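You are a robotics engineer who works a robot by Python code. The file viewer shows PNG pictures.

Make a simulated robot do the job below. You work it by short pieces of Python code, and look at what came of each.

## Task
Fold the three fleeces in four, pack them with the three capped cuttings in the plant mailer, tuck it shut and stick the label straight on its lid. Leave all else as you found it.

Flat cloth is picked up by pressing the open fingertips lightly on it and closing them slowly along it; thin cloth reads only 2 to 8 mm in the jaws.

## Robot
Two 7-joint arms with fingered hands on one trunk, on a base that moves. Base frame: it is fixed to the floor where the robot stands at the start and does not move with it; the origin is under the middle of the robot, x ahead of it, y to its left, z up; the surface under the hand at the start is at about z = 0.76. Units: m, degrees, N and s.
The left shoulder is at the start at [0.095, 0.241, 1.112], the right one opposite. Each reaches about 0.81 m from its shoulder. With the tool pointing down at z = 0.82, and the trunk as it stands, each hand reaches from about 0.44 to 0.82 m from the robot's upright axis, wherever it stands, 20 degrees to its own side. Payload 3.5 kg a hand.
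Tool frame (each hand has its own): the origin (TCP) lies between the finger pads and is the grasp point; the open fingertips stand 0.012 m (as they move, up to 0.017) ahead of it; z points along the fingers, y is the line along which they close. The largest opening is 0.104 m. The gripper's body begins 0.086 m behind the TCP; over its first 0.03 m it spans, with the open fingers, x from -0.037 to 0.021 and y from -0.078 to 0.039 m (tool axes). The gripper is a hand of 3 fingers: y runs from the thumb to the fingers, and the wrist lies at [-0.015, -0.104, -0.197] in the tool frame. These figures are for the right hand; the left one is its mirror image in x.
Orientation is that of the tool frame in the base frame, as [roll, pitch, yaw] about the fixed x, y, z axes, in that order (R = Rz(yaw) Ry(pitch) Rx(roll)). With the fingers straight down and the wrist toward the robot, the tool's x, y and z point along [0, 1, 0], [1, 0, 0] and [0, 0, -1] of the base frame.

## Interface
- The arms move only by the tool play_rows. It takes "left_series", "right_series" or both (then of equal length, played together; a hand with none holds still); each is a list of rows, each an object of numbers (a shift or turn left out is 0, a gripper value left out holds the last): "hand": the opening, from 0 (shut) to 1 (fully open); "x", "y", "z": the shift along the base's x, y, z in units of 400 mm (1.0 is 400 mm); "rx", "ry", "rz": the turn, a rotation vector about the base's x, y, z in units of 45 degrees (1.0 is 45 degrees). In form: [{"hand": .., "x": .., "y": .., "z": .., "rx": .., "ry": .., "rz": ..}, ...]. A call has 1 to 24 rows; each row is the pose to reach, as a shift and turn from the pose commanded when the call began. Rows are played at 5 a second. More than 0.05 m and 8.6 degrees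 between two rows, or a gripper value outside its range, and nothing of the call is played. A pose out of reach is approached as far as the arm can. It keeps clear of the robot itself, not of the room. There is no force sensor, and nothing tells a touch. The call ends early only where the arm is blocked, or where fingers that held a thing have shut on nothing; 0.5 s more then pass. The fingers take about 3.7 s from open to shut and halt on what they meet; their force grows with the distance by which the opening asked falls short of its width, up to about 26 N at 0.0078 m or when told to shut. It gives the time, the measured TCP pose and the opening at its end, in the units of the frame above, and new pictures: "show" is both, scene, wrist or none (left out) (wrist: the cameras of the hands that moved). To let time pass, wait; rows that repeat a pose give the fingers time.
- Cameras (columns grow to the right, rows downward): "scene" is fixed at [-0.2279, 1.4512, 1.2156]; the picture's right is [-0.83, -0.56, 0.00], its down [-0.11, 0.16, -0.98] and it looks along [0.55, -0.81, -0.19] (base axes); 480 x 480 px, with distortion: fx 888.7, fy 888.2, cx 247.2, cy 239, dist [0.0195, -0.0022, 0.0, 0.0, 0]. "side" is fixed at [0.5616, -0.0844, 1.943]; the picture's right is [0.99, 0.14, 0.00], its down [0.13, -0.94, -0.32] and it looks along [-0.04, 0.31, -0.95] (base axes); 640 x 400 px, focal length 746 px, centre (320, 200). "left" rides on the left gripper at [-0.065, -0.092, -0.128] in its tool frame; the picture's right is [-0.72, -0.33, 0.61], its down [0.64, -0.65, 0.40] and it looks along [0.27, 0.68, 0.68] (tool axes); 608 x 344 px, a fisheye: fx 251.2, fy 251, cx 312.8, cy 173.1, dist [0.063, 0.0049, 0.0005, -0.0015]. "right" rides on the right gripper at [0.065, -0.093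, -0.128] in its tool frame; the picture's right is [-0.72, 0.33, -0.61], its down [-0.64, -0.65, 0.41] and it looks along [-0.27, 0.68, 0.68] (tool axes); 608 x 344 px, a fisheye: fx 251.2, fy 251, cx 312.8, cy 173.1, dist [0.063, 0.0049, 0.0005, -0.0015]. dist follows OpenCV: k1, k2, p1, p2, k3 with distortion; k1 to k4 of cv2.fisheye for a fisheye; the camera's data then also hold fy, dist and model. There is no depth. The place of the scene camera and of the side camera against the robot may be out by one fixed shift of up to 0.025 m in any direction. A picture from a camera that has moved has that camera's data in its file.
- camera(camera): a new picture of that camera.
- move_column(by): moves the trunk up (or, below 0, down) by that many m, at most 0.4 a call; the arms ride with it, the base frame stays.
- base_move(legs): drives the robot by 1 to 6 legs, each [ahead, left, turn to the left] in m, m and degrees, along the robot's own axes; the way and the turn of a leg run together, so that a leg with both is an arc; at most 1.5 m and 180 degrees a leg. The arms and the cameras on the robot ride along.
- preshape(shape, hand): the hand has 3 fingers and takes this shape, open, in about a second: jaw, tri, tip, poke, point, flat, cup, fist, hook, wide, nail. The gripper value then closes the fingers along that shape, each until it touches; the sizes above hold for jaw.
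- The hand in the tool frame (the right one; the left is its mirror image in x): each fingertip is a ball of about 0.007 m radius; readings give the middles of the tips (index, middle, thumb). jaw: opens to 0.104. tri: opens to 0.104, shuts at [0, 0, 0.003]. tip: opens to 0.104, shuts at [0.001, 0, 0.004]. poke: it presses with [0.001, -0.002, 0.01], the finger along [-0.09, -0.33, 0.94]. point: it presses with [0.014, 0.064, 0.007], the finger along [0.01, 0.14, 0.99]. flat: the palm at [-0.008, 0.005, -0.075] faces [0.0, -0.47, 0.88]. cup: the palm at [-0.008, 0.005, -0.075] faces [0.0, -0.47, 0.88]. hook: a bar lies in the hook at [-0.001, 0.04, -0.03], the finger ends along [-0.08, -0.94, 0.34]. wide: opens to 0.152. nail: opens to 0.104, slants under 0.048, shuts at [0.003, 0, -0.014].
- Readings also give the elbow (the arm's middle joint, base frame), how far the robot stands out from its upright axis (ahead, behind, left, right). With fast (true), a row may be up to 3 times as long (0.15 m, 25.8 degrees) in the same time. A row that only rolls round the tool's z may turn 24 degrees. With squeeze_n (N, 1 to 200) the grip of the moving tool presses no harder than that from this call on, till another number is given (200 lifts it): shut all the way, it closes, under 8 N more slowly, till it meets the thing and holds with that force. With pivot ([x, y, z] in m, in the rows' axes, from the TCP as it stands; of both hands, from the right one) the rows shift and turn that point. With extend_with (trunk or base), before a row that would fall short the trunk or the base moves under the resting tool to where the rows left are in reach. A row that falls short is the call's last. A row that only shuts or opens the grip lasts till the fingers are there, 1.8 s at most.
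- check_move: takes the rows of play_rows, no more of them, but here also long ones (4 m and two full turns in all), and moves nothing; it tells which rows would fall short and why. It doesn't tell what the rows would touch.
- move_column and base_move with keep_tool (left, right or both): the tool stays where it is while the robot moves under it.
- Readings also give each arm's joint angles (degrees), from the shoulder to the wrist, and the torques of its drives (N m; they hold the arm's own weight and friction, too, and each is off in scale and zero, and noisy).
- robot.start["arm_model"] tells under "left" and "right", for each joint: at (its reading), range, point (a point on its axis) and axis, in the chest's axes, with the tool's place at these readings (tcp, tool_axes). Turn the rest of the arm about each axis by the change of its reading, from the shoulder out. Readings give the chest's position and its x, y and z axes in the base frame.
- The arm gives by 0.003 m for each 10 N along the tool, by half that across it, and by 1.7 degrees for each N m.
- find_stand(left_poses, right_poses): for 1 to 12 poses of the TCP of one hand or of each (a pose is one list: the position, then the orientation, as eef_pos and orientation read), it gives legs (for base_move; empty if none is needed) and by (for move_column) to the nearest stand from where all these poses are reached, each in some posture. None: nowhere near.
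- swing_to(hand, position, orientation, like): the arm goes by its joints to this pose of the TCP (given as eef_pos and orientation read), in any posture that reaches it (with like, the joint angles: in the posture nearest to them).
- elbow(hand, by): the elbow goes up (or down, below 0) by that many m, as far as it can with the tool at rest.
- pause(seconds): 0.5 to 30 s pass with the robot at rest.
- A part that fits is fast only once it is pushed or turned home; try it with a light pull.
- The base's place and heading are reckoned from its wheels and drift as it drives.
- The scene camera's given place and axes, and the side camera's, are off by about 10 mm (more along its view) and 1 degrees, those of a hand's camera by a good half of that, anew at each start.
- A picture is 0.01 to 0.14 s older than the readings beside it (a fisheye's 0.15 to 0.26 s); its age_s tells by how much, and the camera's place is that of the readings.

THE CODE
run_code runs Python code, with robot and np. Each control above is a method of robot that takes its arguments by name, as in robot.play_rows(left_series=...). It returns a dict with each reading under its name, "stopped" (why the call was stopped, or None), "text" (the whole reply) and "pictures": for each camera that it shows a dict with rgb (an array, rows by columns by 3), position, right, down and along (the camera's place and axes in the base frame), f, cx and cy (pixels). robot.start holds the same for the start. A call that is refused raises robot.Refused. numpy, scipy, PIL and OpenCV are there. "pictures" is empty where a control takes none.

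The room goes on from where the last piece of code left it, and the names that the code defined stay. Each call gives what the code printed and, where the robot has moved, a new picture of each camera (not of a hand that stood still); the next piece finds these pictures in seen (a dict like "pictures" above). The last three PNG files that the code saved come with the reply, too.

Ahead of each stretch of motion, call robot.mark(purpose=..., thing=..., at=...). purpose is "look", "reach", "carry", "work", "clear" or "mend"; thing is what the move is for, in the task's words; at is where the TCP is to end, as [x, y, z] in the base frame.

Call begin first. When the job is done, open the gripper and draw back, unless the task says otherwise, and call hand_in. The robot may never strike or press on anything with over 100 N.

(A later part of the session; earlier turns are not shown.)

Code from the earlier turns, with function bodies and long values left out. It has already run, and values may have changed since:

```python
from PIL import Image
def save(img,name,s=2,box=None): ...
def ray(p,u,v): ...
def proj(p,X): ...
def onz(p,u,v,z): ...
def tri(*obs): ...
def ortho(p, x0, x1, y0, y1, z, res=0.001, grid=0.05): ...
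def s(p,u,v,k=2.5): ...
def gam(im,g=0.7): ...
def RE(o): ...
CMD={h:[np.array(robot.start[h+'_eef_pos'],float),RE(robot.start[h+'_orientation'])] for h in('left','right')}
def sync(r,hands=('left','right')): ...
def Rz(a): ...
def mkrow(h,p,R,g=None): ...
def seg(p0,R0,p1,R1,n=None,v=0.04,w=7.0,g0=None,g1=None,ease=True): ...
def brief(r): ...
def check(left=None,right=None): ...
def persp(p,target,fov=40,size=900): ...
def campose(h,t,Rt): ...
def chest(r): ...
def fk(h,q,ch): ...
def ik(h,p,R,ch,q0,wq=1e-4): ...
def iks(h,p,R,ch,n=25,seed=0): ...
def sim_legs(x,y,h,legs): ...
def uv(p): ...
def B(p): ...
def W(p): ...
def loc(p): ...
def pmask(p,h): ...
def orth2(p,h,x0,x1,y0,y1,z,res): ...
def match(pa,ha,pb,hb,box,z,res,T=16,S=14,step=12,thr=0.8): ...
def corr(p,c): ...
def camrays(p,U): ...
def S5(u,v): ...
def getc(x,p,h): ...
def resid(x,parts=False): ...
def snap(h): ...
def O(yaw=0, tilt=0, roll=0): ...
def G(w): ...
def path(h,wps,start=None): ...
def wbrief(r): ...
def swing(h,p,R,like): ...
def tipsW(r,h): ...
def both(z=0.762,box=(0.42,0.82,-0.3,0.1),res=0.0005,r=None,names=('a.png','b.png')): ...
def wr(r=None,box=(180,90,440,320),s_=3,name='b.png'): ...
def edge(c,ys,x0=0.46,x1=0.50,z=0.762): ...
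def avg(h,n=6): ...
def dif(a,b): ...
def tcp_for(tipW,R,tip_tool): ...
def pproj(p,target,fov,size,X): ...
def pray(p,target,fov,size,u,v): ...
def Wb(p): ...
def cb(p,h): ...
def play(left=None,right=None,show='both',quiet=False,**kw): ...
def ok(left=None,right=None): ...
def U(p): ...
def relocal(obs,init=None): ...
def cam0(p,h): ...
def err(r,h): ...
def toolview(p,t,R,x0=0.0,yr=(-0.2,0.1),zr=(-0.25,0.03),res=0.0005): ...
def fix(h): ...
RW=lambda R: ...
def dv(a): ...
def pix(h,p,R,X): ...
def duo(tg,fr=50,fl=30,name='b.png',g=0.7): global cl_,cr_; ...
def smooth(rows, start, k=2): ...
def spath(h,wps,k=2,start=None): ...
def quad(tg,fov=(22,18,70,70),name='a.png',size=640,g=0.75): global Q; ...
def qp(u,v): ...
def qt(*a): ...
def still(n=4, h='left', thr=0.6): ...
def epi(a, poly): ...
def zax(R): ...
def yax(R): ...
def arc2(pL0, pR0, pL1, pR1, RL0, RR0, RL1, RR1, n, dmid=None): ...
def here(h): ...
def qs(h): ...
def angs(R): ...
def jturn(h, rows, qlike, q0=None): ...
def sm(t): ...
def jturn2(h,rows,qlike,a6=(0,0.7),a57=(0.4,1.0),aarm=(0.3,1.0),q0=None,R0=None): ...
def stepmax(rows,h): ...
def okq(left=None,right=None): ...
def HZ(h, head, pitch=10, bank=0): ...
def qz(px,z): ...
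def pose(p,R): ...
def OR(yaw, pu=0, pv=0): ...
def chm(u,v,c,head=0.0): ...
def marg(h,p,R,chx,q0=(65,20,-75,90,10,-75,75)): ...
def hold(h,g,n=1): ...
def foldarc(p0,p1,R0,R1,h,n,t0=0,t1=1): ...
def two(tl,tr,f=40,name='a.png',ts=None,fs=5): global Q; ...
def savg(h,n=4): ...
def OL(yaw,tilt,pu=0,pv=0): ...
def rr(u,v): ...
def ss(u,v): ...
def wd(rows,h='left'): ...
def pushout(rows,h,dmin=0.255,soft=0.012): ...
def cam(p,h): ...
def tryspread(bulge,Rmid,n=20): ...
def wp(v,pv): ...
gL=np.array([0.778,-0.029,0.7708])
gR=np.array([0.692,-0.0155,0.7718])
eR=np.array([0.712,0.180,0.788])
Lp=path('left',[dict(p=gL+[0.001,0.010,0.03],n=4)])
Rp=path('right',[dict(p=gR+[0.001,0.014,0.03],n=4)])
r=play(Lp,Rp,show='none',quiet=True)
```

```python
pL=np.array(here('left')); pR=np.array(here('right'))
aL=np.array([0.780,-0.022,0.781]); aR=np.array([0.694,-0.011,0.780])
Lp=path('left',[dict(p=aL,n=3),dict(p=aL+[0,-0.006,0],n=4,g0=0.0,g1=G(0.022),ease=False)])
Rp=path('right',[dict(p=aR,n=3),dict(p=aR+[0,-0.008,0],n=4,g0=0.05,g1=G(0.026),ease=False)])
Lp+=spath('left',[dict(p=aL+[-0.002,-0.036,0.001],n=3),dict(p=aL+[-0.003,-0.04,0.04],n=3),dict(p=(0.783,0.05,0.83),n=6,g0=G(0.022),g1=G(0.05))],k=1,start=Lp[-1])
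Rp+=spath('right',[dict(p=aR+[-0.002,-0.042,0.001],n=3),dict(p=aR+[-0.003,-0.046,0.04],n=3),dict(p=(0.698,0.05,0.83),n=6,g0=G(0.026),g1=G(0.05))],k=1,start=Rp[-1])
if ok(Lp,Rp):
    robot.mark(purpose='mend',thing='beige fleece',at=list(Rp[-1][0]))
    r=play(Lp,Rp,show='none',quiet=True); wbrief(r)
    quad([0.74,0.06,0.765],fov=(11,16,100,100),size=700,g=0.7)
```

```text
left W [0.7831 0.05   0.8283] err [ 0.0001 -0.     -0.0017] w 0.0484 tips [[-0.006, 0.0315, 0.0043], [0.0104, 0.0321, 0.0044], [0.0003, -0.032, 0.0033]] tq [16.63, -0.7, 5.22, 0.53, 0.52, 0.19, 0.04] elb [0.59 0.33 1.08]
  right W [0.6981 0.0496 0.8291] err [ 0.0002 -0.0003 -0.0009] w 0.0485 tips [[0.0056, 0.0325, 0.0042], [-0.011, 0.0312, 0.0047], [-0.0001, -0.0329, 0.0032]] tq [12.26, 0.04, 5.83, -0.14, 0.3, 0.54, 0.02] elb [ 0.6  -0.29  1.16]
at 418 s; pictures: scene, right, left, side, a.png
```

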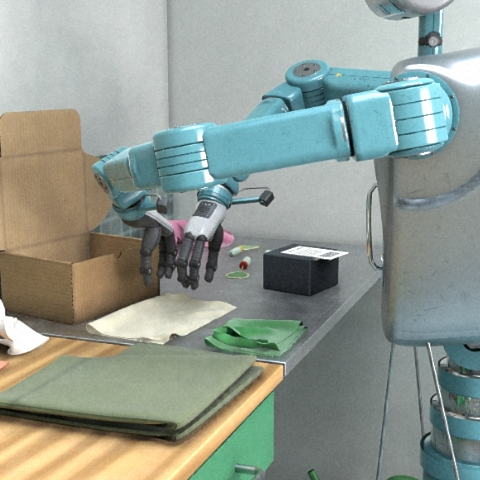

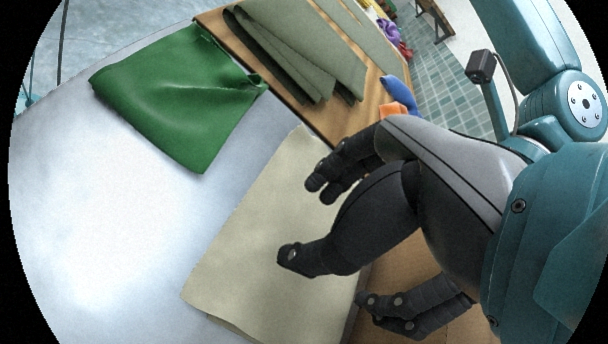

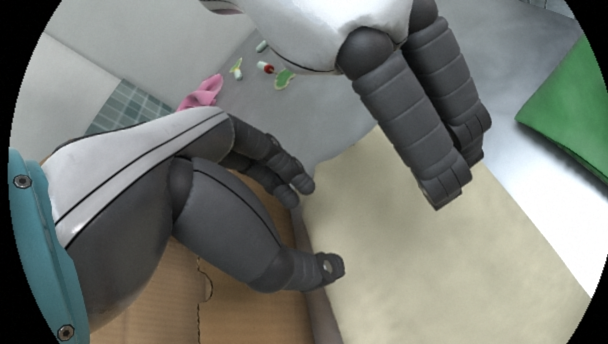

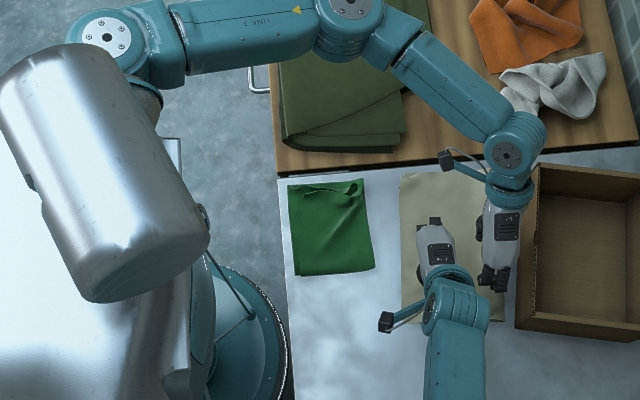

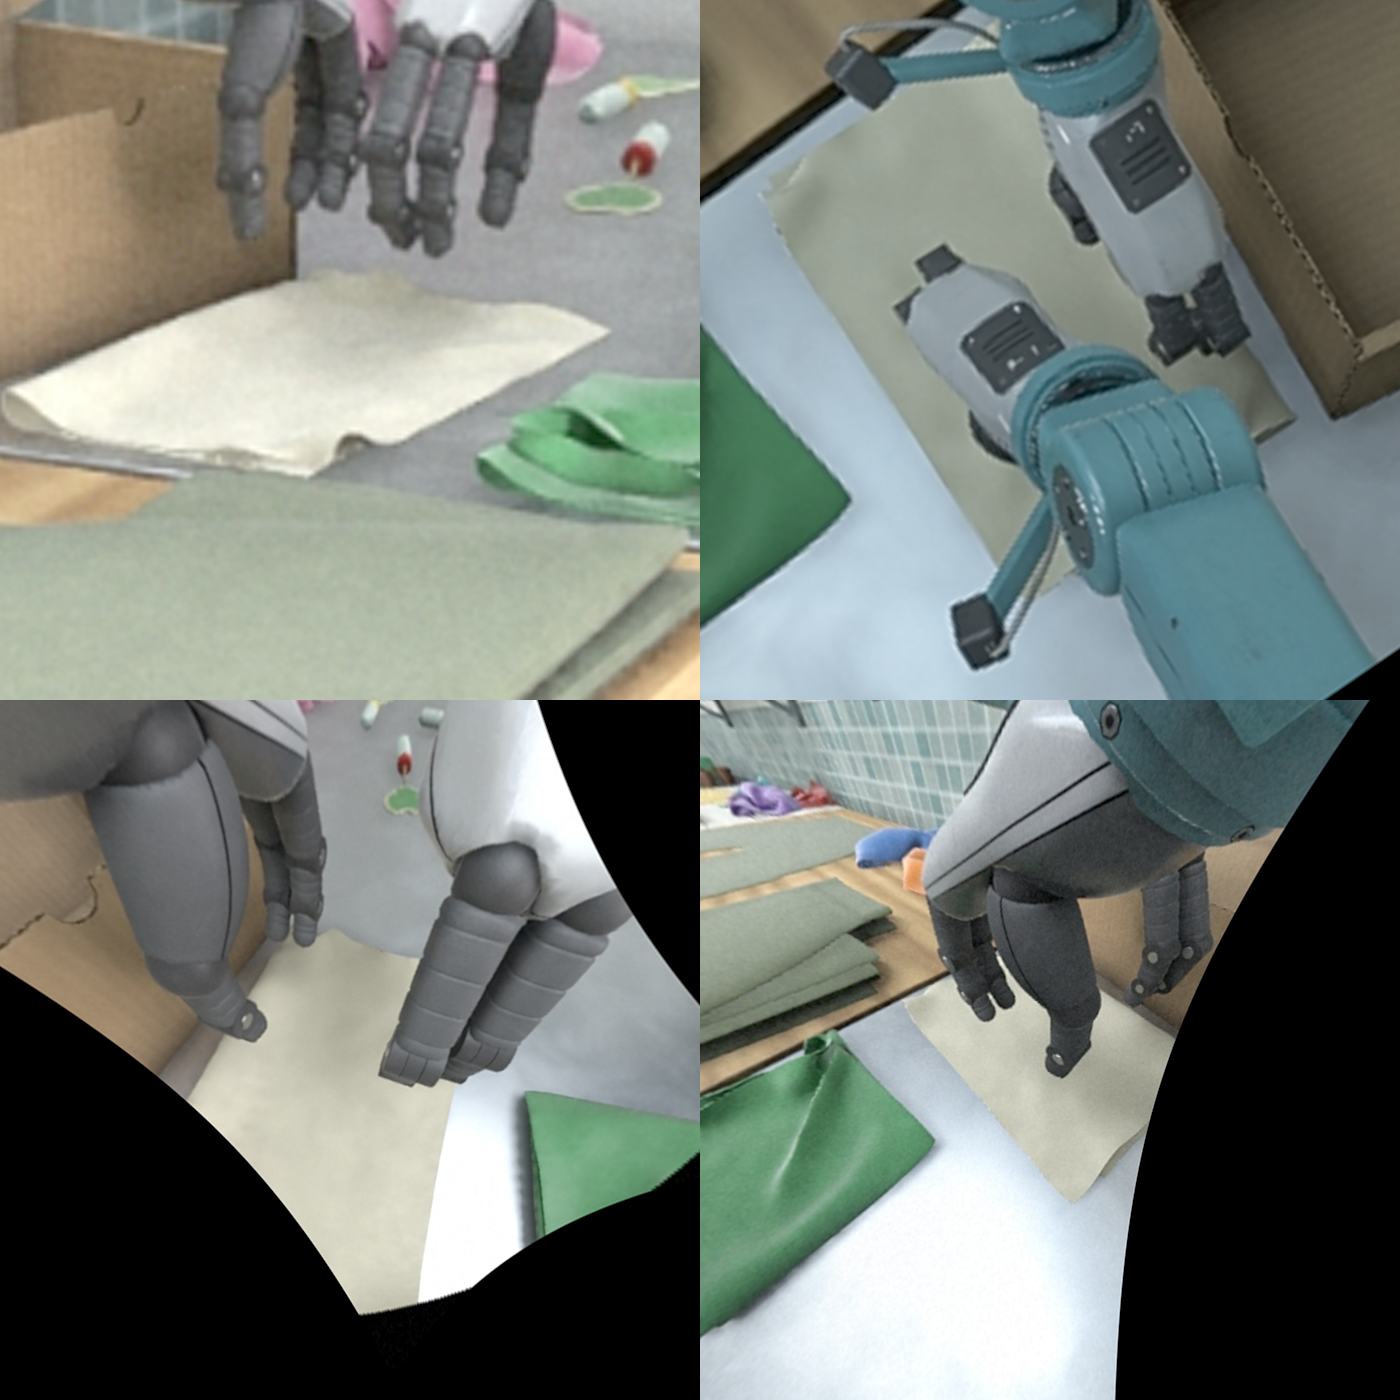

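```python
for n,px in (('NL',(763,195)),('NR',(1030,598)),('FR',(1295,417)),('FR2',(1253,443)),('Lhem',(860,108)),('NRr',(1075,1203))): print(n,qz(px,0.763))
print(qt((610,330),(1075,1203)),qt((312,475),(763,195)), qz((3,400),0.768))
```

```text
NL [0.681  0.2145 0.763 ]
NR [ 0.6541 -0.0293  0.763 ]
FR [ 0.811  -0.0425  0.763 ]
FR2 [ 0.7866 -0.0394  0.763 ]
Lhem [0.7477 0.2204 0.763 ]
NRr [ 0.6603 -0.0338  0.763 ]
(array([ 0.6572, -0.0346,  0.7606]), [0.0037, 0.0037]) (array([0.6827, 0.216 , 0.7605]), [0.0014, 0.0014]) [0.835  0.1993 0.768 ]
at 418 s; pictures: none, as the robot has not moved
```

```python
gL=np.array([0.786,0.088,0.7725]); gR=np.array([0.704,0.092,0.772]); RLp=O(-93,-0.5); RRp=O(87,-0.5); g=G(0.055)
Lp=spath('left',[dict(p=gL+[0,0,0.025],R=RLp,n=4,g1=g),dict(p=gL,n=4,ease=True,g1=g)],k=1)
Rp=spath('right',[dict(p=gR+[0,0,0.025],R=RRp,n=4,g1=g),dict(p=gR,n=4,ease=True,g1=g)],k=1)
if ok(Lp,Rp):
    robot.mark(purpose='reach',thing='beige fleece',at=list(B(gR)))
    r=play(Lp,Rp,show='none',quiet=True); wbrief(r); print(tipsW(r,'left'),tipsW(r,'right'))
    Lp=path('left',[dict(n=10,g0=g,g1=G(0.018),ease=False)]); Rp=path('right',[dict(n=10,g0=g,g1=G(0.018),ease=False)])
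    r=play(Lp,Rp,show='none',quiet=True,squeeze_n=15); wbrief(r); print(tipsW(r,'left'),tipsW(r,'right'))
    quad([0.74,0.09,0.775],fov=(9,16,70,70),size=700,g=0.6)
```

```text
left W [0.7864 0.0874 0.7732] err [ 0.0005 -0.0005  0.0007] w 0.0537 tips [[-0.0056, 0.0335, 0.004], [0.0108, 0.0347, 0.0035], [0.0019, -0.0354, 0.0033]] tq [14.15, -0.19, 4.04, 0.67, 0.24, 0.06, -0.01] elb [0.58 0.34 1.05]
  right W [0.7039 0.0922 0.7733] err [-0.0001  0.0002  0.0013] w 0.0539 tips [[0.0062, 0.0343, 0.0041], [-0.0109, 0.0356, 0.0049], [0.0, -0.035, 0.0025]] tq [11.14, -0.52, 4.44, 0.25, 0.16, 0.13, -0.04] elb [ 0.61 -0.24  1.1 ]
[[0.7791 0.0542 0.7688]
 [0.7954 0.0522 0.7693]
 [0.7902 0.1226 0.7703]] [[0.6996 0.1268 0.7691]
 [0.7167 0.1272 0.7683]
 [0.7021 0.0572 0.7709]]
  left W [0.7857 0.0876 0.772 ] err [-0.0003 -0.0004 -0.0005] w 0.0165 tips [[-0.0059, 0.0108, 0.0013], [0.0112, 0.0142, 0.0016], [-0.0004, -0.0039, -0.0001]] tq [15.24, -0.19, 4.04, 0.61, 0.16, 0.12, 0.0] elb [0.58 0.34 1.04]
  right W [0.7041 0.0922 0.7728] err [0.0001 0.0002 0.0008] w 0.0165 tips [[0.0061, 0.0119, 0.0026], [-0.0109, 0.0145, 0.0025], [0.0003, -0.0121, 0.0017]] tq [11.67, -0.53, 4.03, 0.86, 0.14, -0.16, 0.07] elb [ 0.61 -0.24  1.1 ]
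[[0.7792 0.0772 0.7706]
 [0.7961 0.0729 0.7703]
 [0.7855 0.0915 0.7721]] [[0.6987 0.1044 0.7701]
 [0.7158 0.106  0.7702]
 [0.7032 0.0801 0.7712]]
at 424 s; pictures: scene, right, left, side, a.png
```

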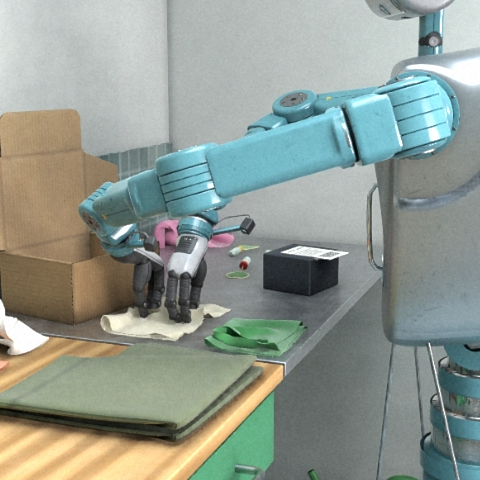

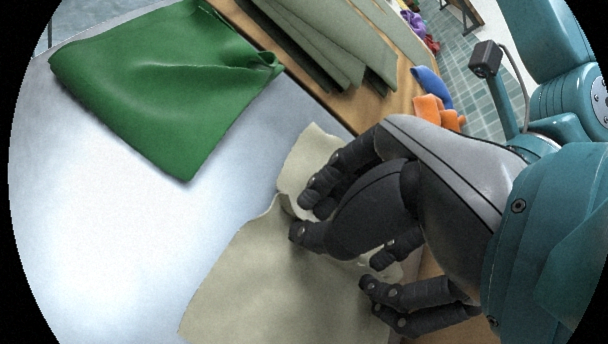

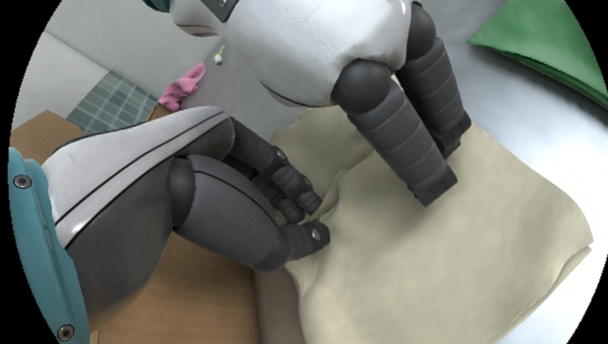

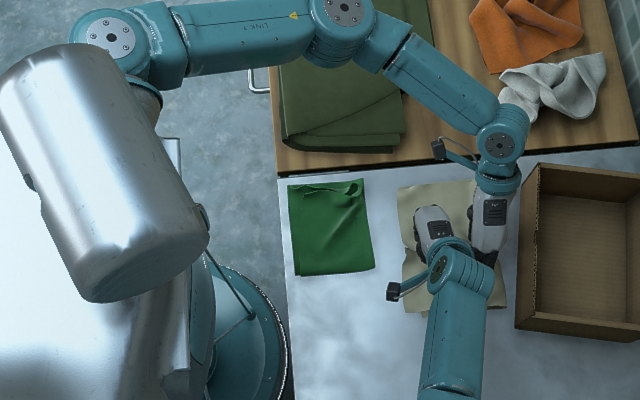

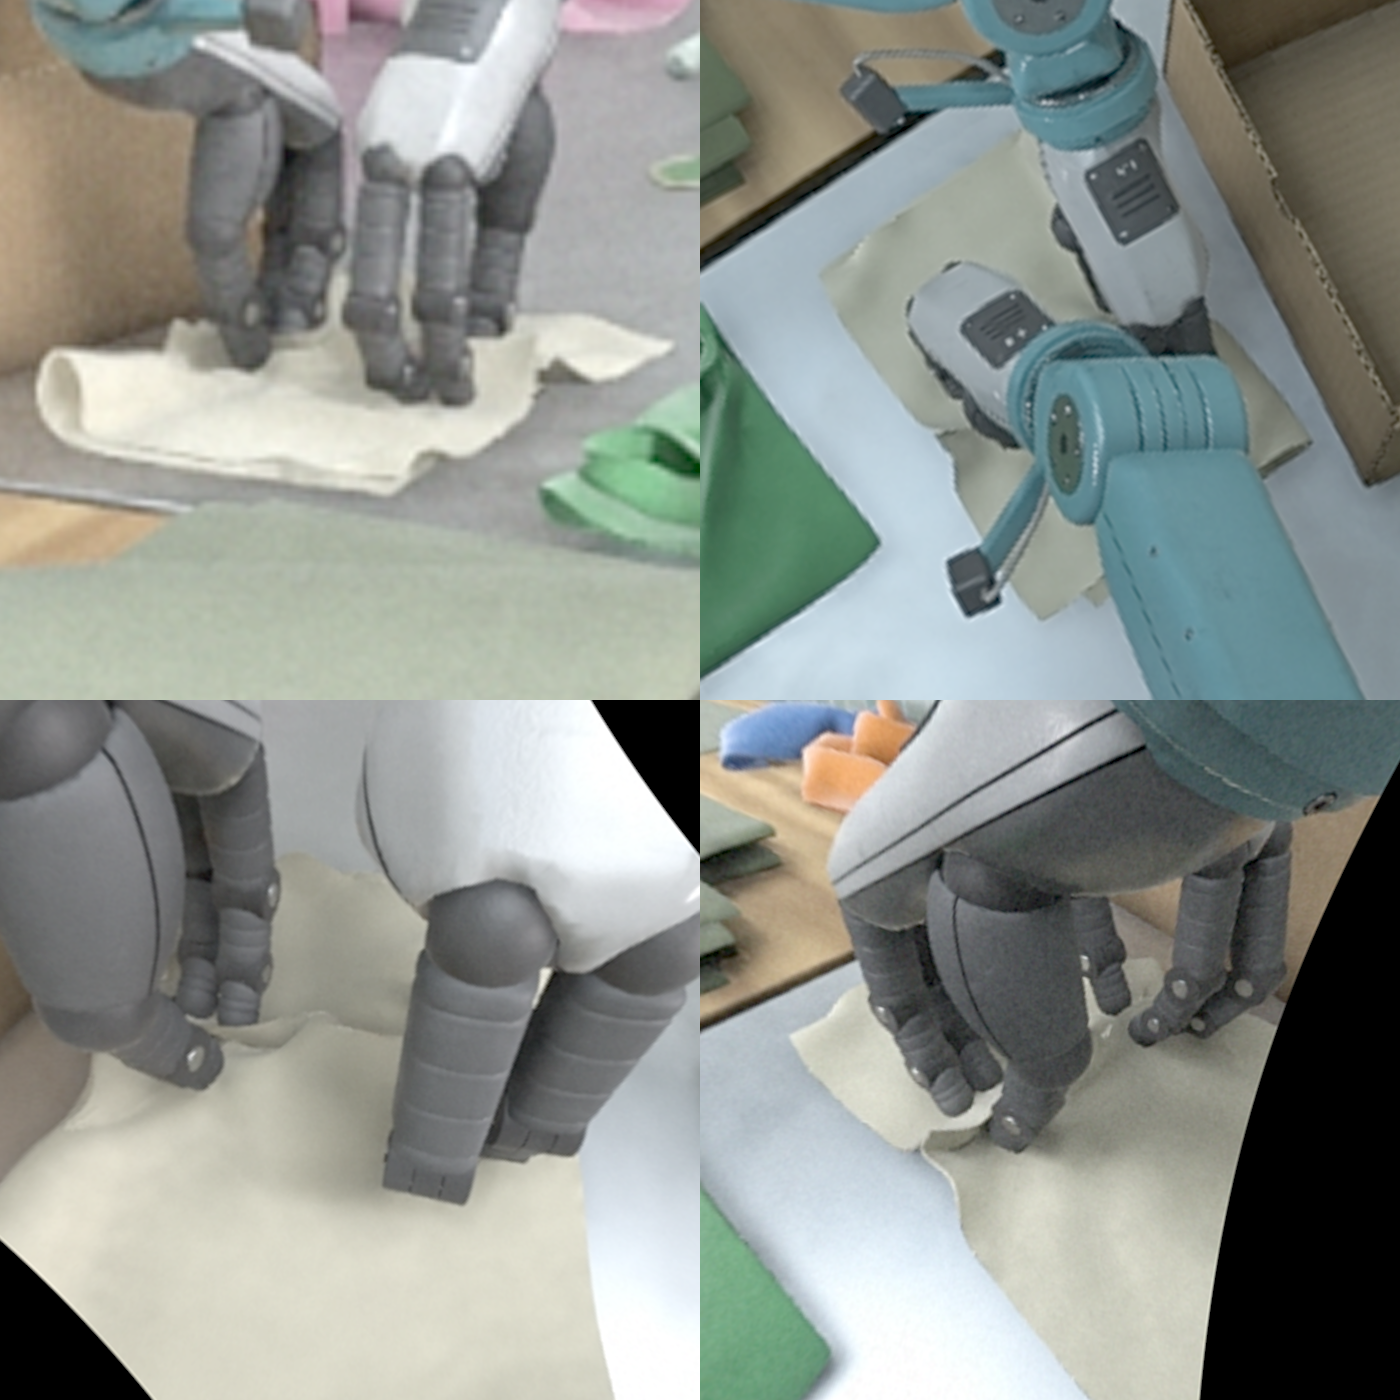

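```python
cl=savg('left',3); cr=savg('right',3); cs=savg('scene',3)
ims=[gam(persp(cl,[0.77,0.085,0.768],36,620),1.2),gam(persp(cr,[0.69,0.092,0.768],36,620),1.0),gam(persp(cs,[0.70,0.09,0.775],4,620),1.5)]
Image.fromarray(np.concatenate(ims,1)).save('a.png')
```

```text
at 424 s; pictures: a.png
```

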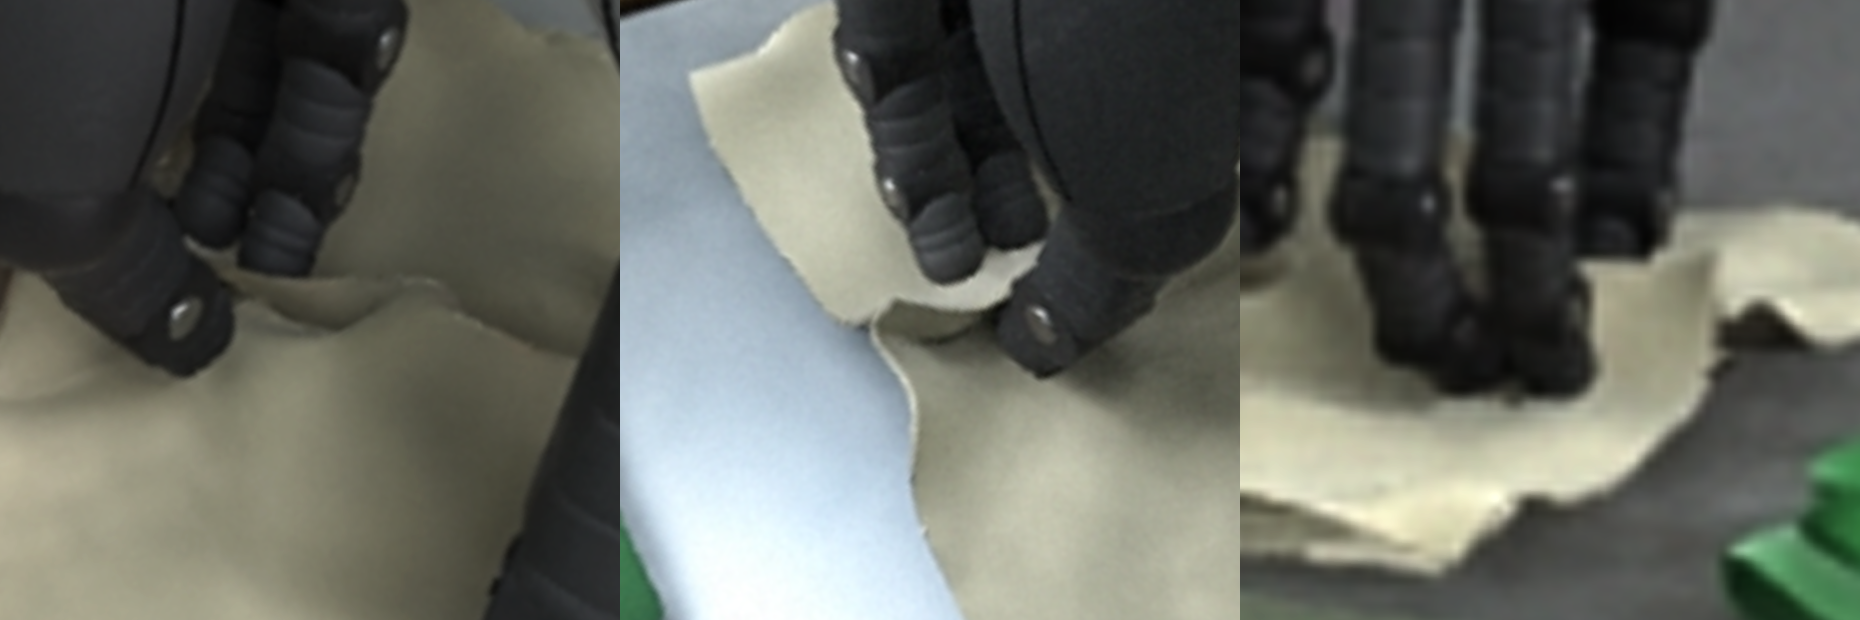

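```python
r=play(hold('left',0.0,2),hold('right',0.0,2),show='none',quiet=True,squeeze_n=15); wbrief(r)
robot.mark(purpose='work',thing='beige fleece',at=list(B(gR+[0,0,0.16])))
Lp=path('left',[dict(p=gL+[0,0,0.045],n=5)]);Rp=path('right',[dict(p=gR+[0,0,0.045],n=5)])
r=play(Lp,Rp,show='none',quiet=True); wbrief(r)
quad([0.73,0.09,0.785],fov=(9,16,70,70),size=700,g=0.8)
```

```text
left W [0.7857 0.0878 0.7717] err [-0.0003 -0.0002 -0.0008] w 0.0118 tips [[-0.0056, 0.01, 0.002], [0.0111, 0.0113, 0.0017], [-0.0015, -0.0039, 0.0]] tq [15.47, -0.22, 4.23, 0.89, 0.24, 0.13, 0.01] elb [0.58 0.34 1.04]
  right W [0.7041 0.0923 0.7728] err [0.     0.0003 0.0008] w 0.0098 tips [[0.0054, 0.009, 0.0028], [-0.0114, 0.0098, 0.0032], [0.0011, -0.0062, 0.0005]] tq [11.19, -0.31, 4.44, 0.08, 0.23, -0.14, -0.05] elb [ 0.61 -0.24  1.1 ]
  left W [0.7863 0.0886 0.8162] err [ 0.0001  0.0007 -0.0013] w 0.0104 tips [[-0.0057, 0.0085, 0.0025], [0.0115, 0.0116, 0.002], [-0.0015, -0.0039, 0.0]] tq [16.99, -0.45, 5.52, 0.34, 0.45, 0.32, -0.03] elb [0.58 0.35 1.07]
  right W [0.7041 0.092  0.8161] err [ 0.0001 -0.     -0.0009] w 0.0069 tips [[0.0054, 0.009, 0.0028], [-0.0111, 0.0094, 0.0026], [0.0011, -0.0062, 0.0005]] tq [12.75, 0.0, 6.01, 0.21, 0.46, 0.21, 0.11] elb [ 0.61 -0.24  1.13]
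at 427 s; pictures: scene, right, left, side, a.png
```

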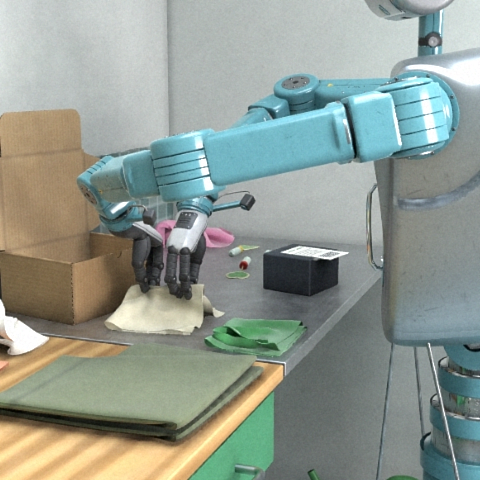

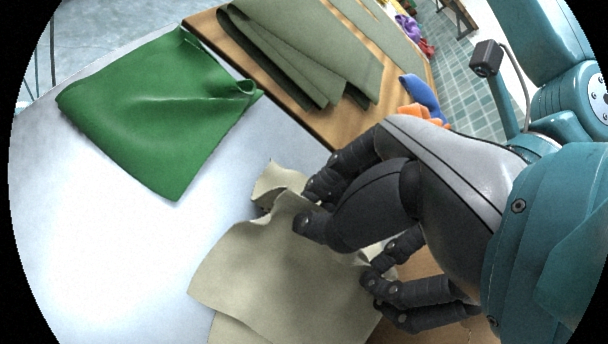

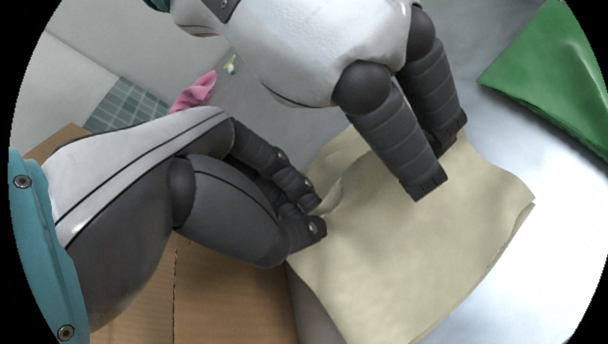

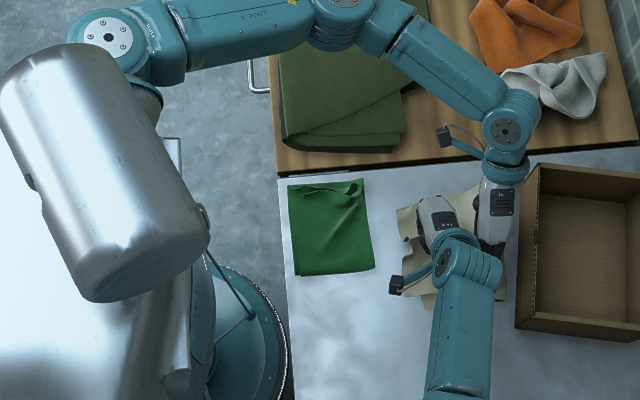

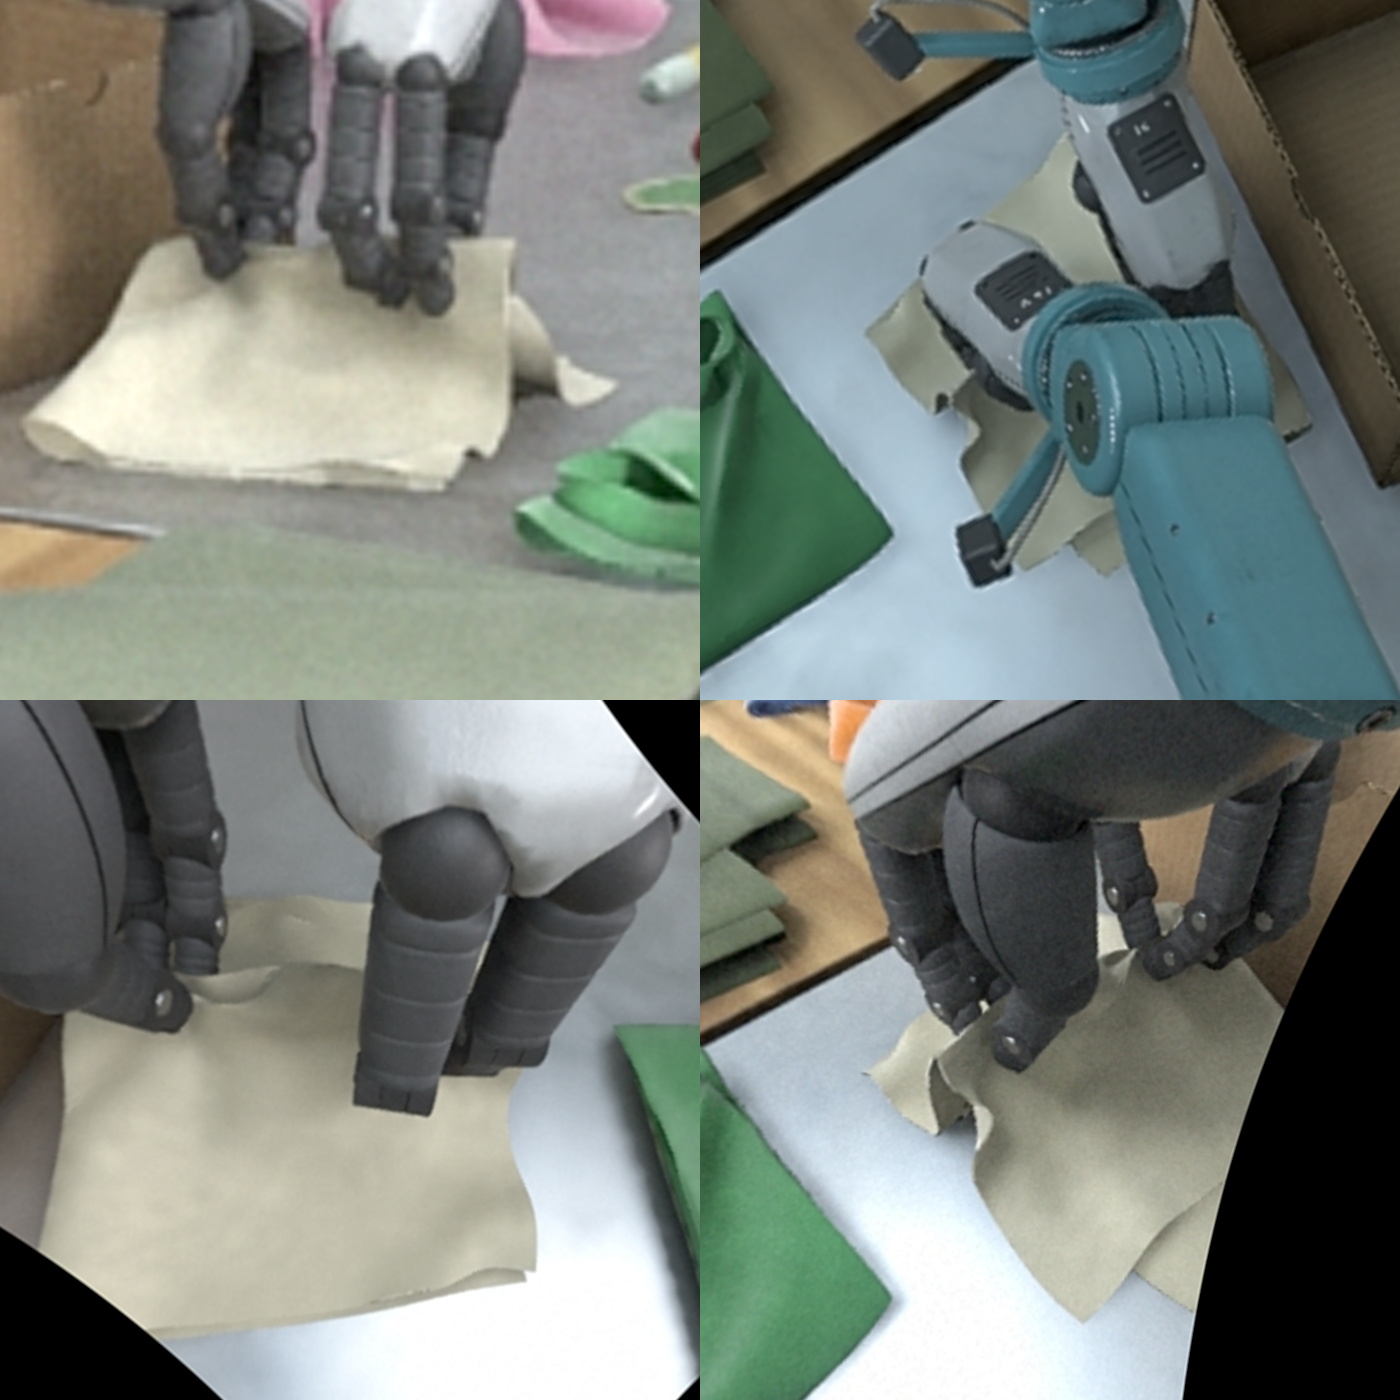

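```python
Lp=path('left',[dict(p=gL+[0,0,0.105],n=6)]);Rp=path('right',[dict(p=gR+[0,0,0.105],n=6)])
r=play(Lp,Rp,show='none',quiet=True); wbrief(r)
quad([0.73,0.09,0.81],fov=(9,16,70,70),size=700,g=0.8)
```

```text
left W [0.7858 0.0879 0.8765] err [-0.0002 -0.0001 -0.001 ] w 0.0103 tips [[-0.0057, 0.0085, 0.0025], [0.0115, 0.0116, 0.002], [-0.0015, -0.0039, 0.0]] tq [16.53, -0.02, 5.71, 0.14, 0.42, 0.36, -0.01] elb [0.59 0.36 1.1 ]
  right W [0.7041 0.0914 0.8758] err [ 0.0002 -0.0006 -0.0012] w 0.0069 tips [[0.0054, 0.009, 0.0028], [-0.0111, 0.0094, 0.0026], [0.0011, -0.0062, 0.0005]] tq [13.22, -0.31, 6.12, -0.44, 0.4, 0.24, 0.0] elb [ 0.6  -0.25  1.16]
at 430 s; pictures: scene, right, left, side, a.png
```

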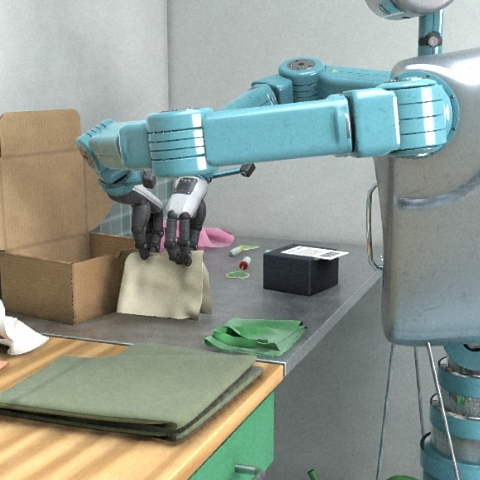

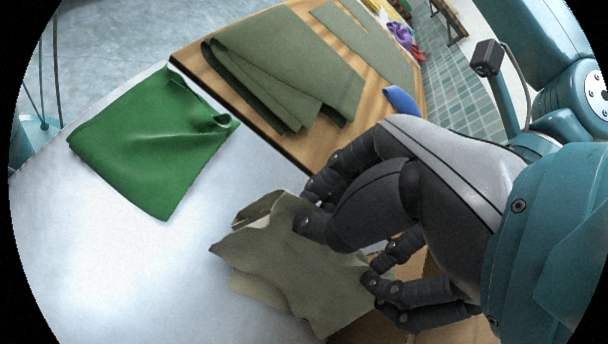

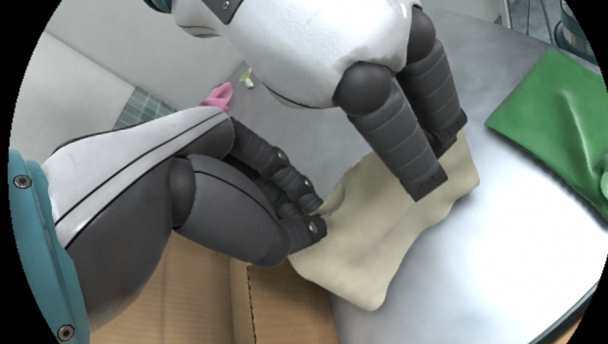

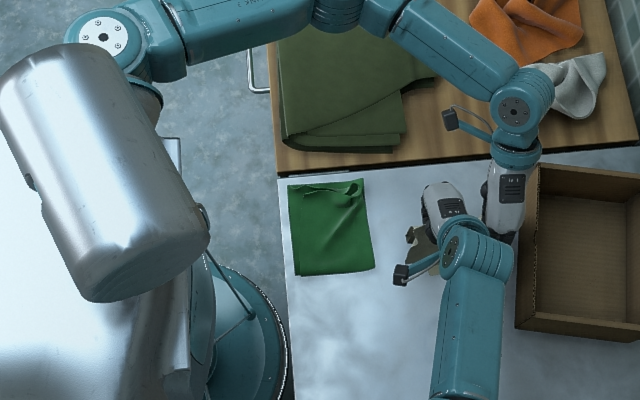

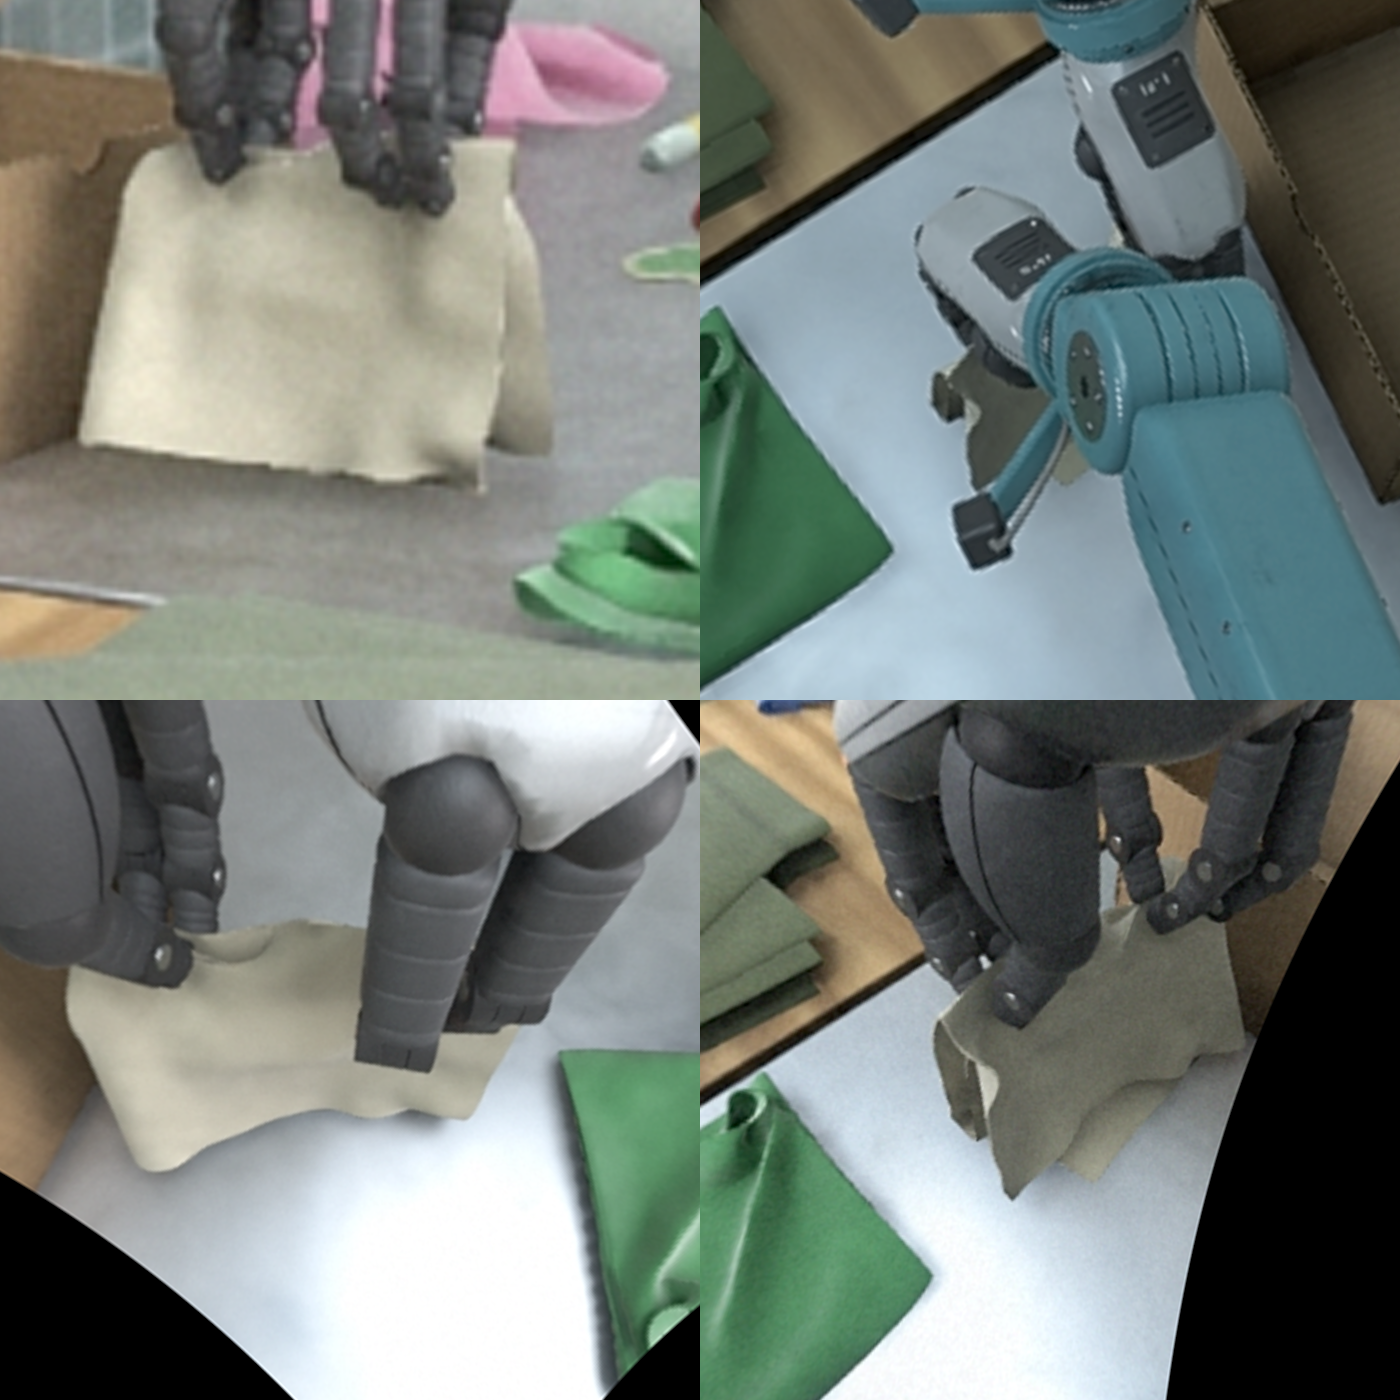

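```python
def layplan(uR,pu=0):
    out=[]
    for h,u,yaw in (('left',uR+0.082,-90),('right',uR,90)):
        Rr=OL(yaw,0,pu if h=='right' else 0)
        out.append(spath(h,[dict(p=[W(CMD[h][0])[0]-0.01,0.07,0.91],n=3),dict(p=[u,-0.105,0.908],R=Rr,n=11),dict(p=[u,-0.108,0.885],n=3),dict(p=[u,-0.075,0.852],n=4),dict(p=[u,-0.002,0.786],n=7)],k=1))
    return out
for uR,pu in ((0.525,0),(0.53,-4)):
    Lp,Rp=layplan(uR,pu); print(wd(Rp,'right').min(),okq(Lp,Rp))
```

```text
0.237 (True, '')
0.256 (True, '')
at 430 s; pictures: scene, side
```

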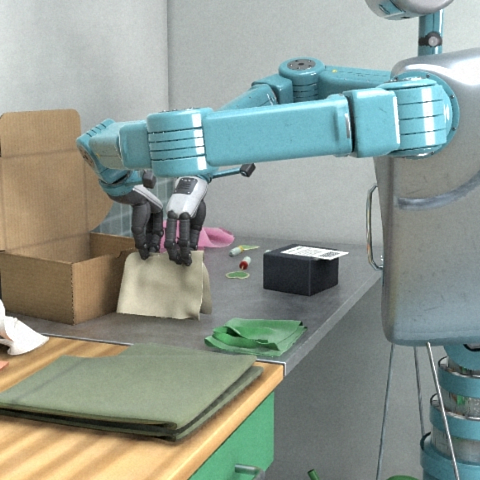

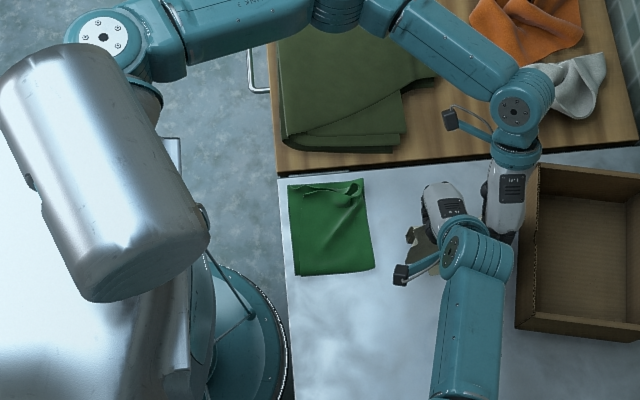

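```python
uR=0.527; out=[]
for h,u,yaw in (('left',uR+0.082,-90),('right',uR,90)):
    Rr=OL(yaw,0,-1.5 if h=='right' else 0)
    out.append(spath(h,[dict(p=[W(CMD[h][0])[0]-0.008,0.06,0.912],n=4),dict(p=[u,-0.108,0.91],R=Rr,n=12),dict(p=[u,-0.108,0.893],n=3),dict(p=[u,-0.088,0.871],n=3),dict(p=[u,-0.055,0.846],n=3),dict(p=[u,0.008,0.786],n=7)],k=1))
Lp,Rp=out
if ok(Lp,Rp):
    robot.mark(purpose='carry',thing='beige fleece',at=list(Rp[-1][0]))
    r=play(Lp,Rp,show='none',quiet=True); wbrief(r)
    quad([0.57,-0.04,0.77],fov=(9,16,80,80),size=700,g=0.8)
```

```text
left W [0.6089 0.0077 0.7845] err [-0.     -0.0003 -0.0015] w 0.0103 tips [[-0.0057, 0.0085, 0.0025], [0.0115, 0.0116, 0.002], [-0.0008, -0.0047, -0.0011]] tq [12.93, -0.5, 5.48, 0.51, -0.09, 0.37, 0.05] elb [0.59 0.36 1.1 ]
  right W [0.5271 0.0079 0.7849] err [ 0.0002 -0.0001 -0.0011] w 0.0069 tips [[0.0054, 0.009, 0.0028], [-0.0111, 0.0094, 0.0026], [0.0011, -0.0062, 0.0005]] tq [9.16, -0.33, 4.47, 2.08, 0.2, 0.57, 0.05] elb [ 0.57 -0.36  1.08]
at 438 s; pictures: scene, right, left, side, a.png
```

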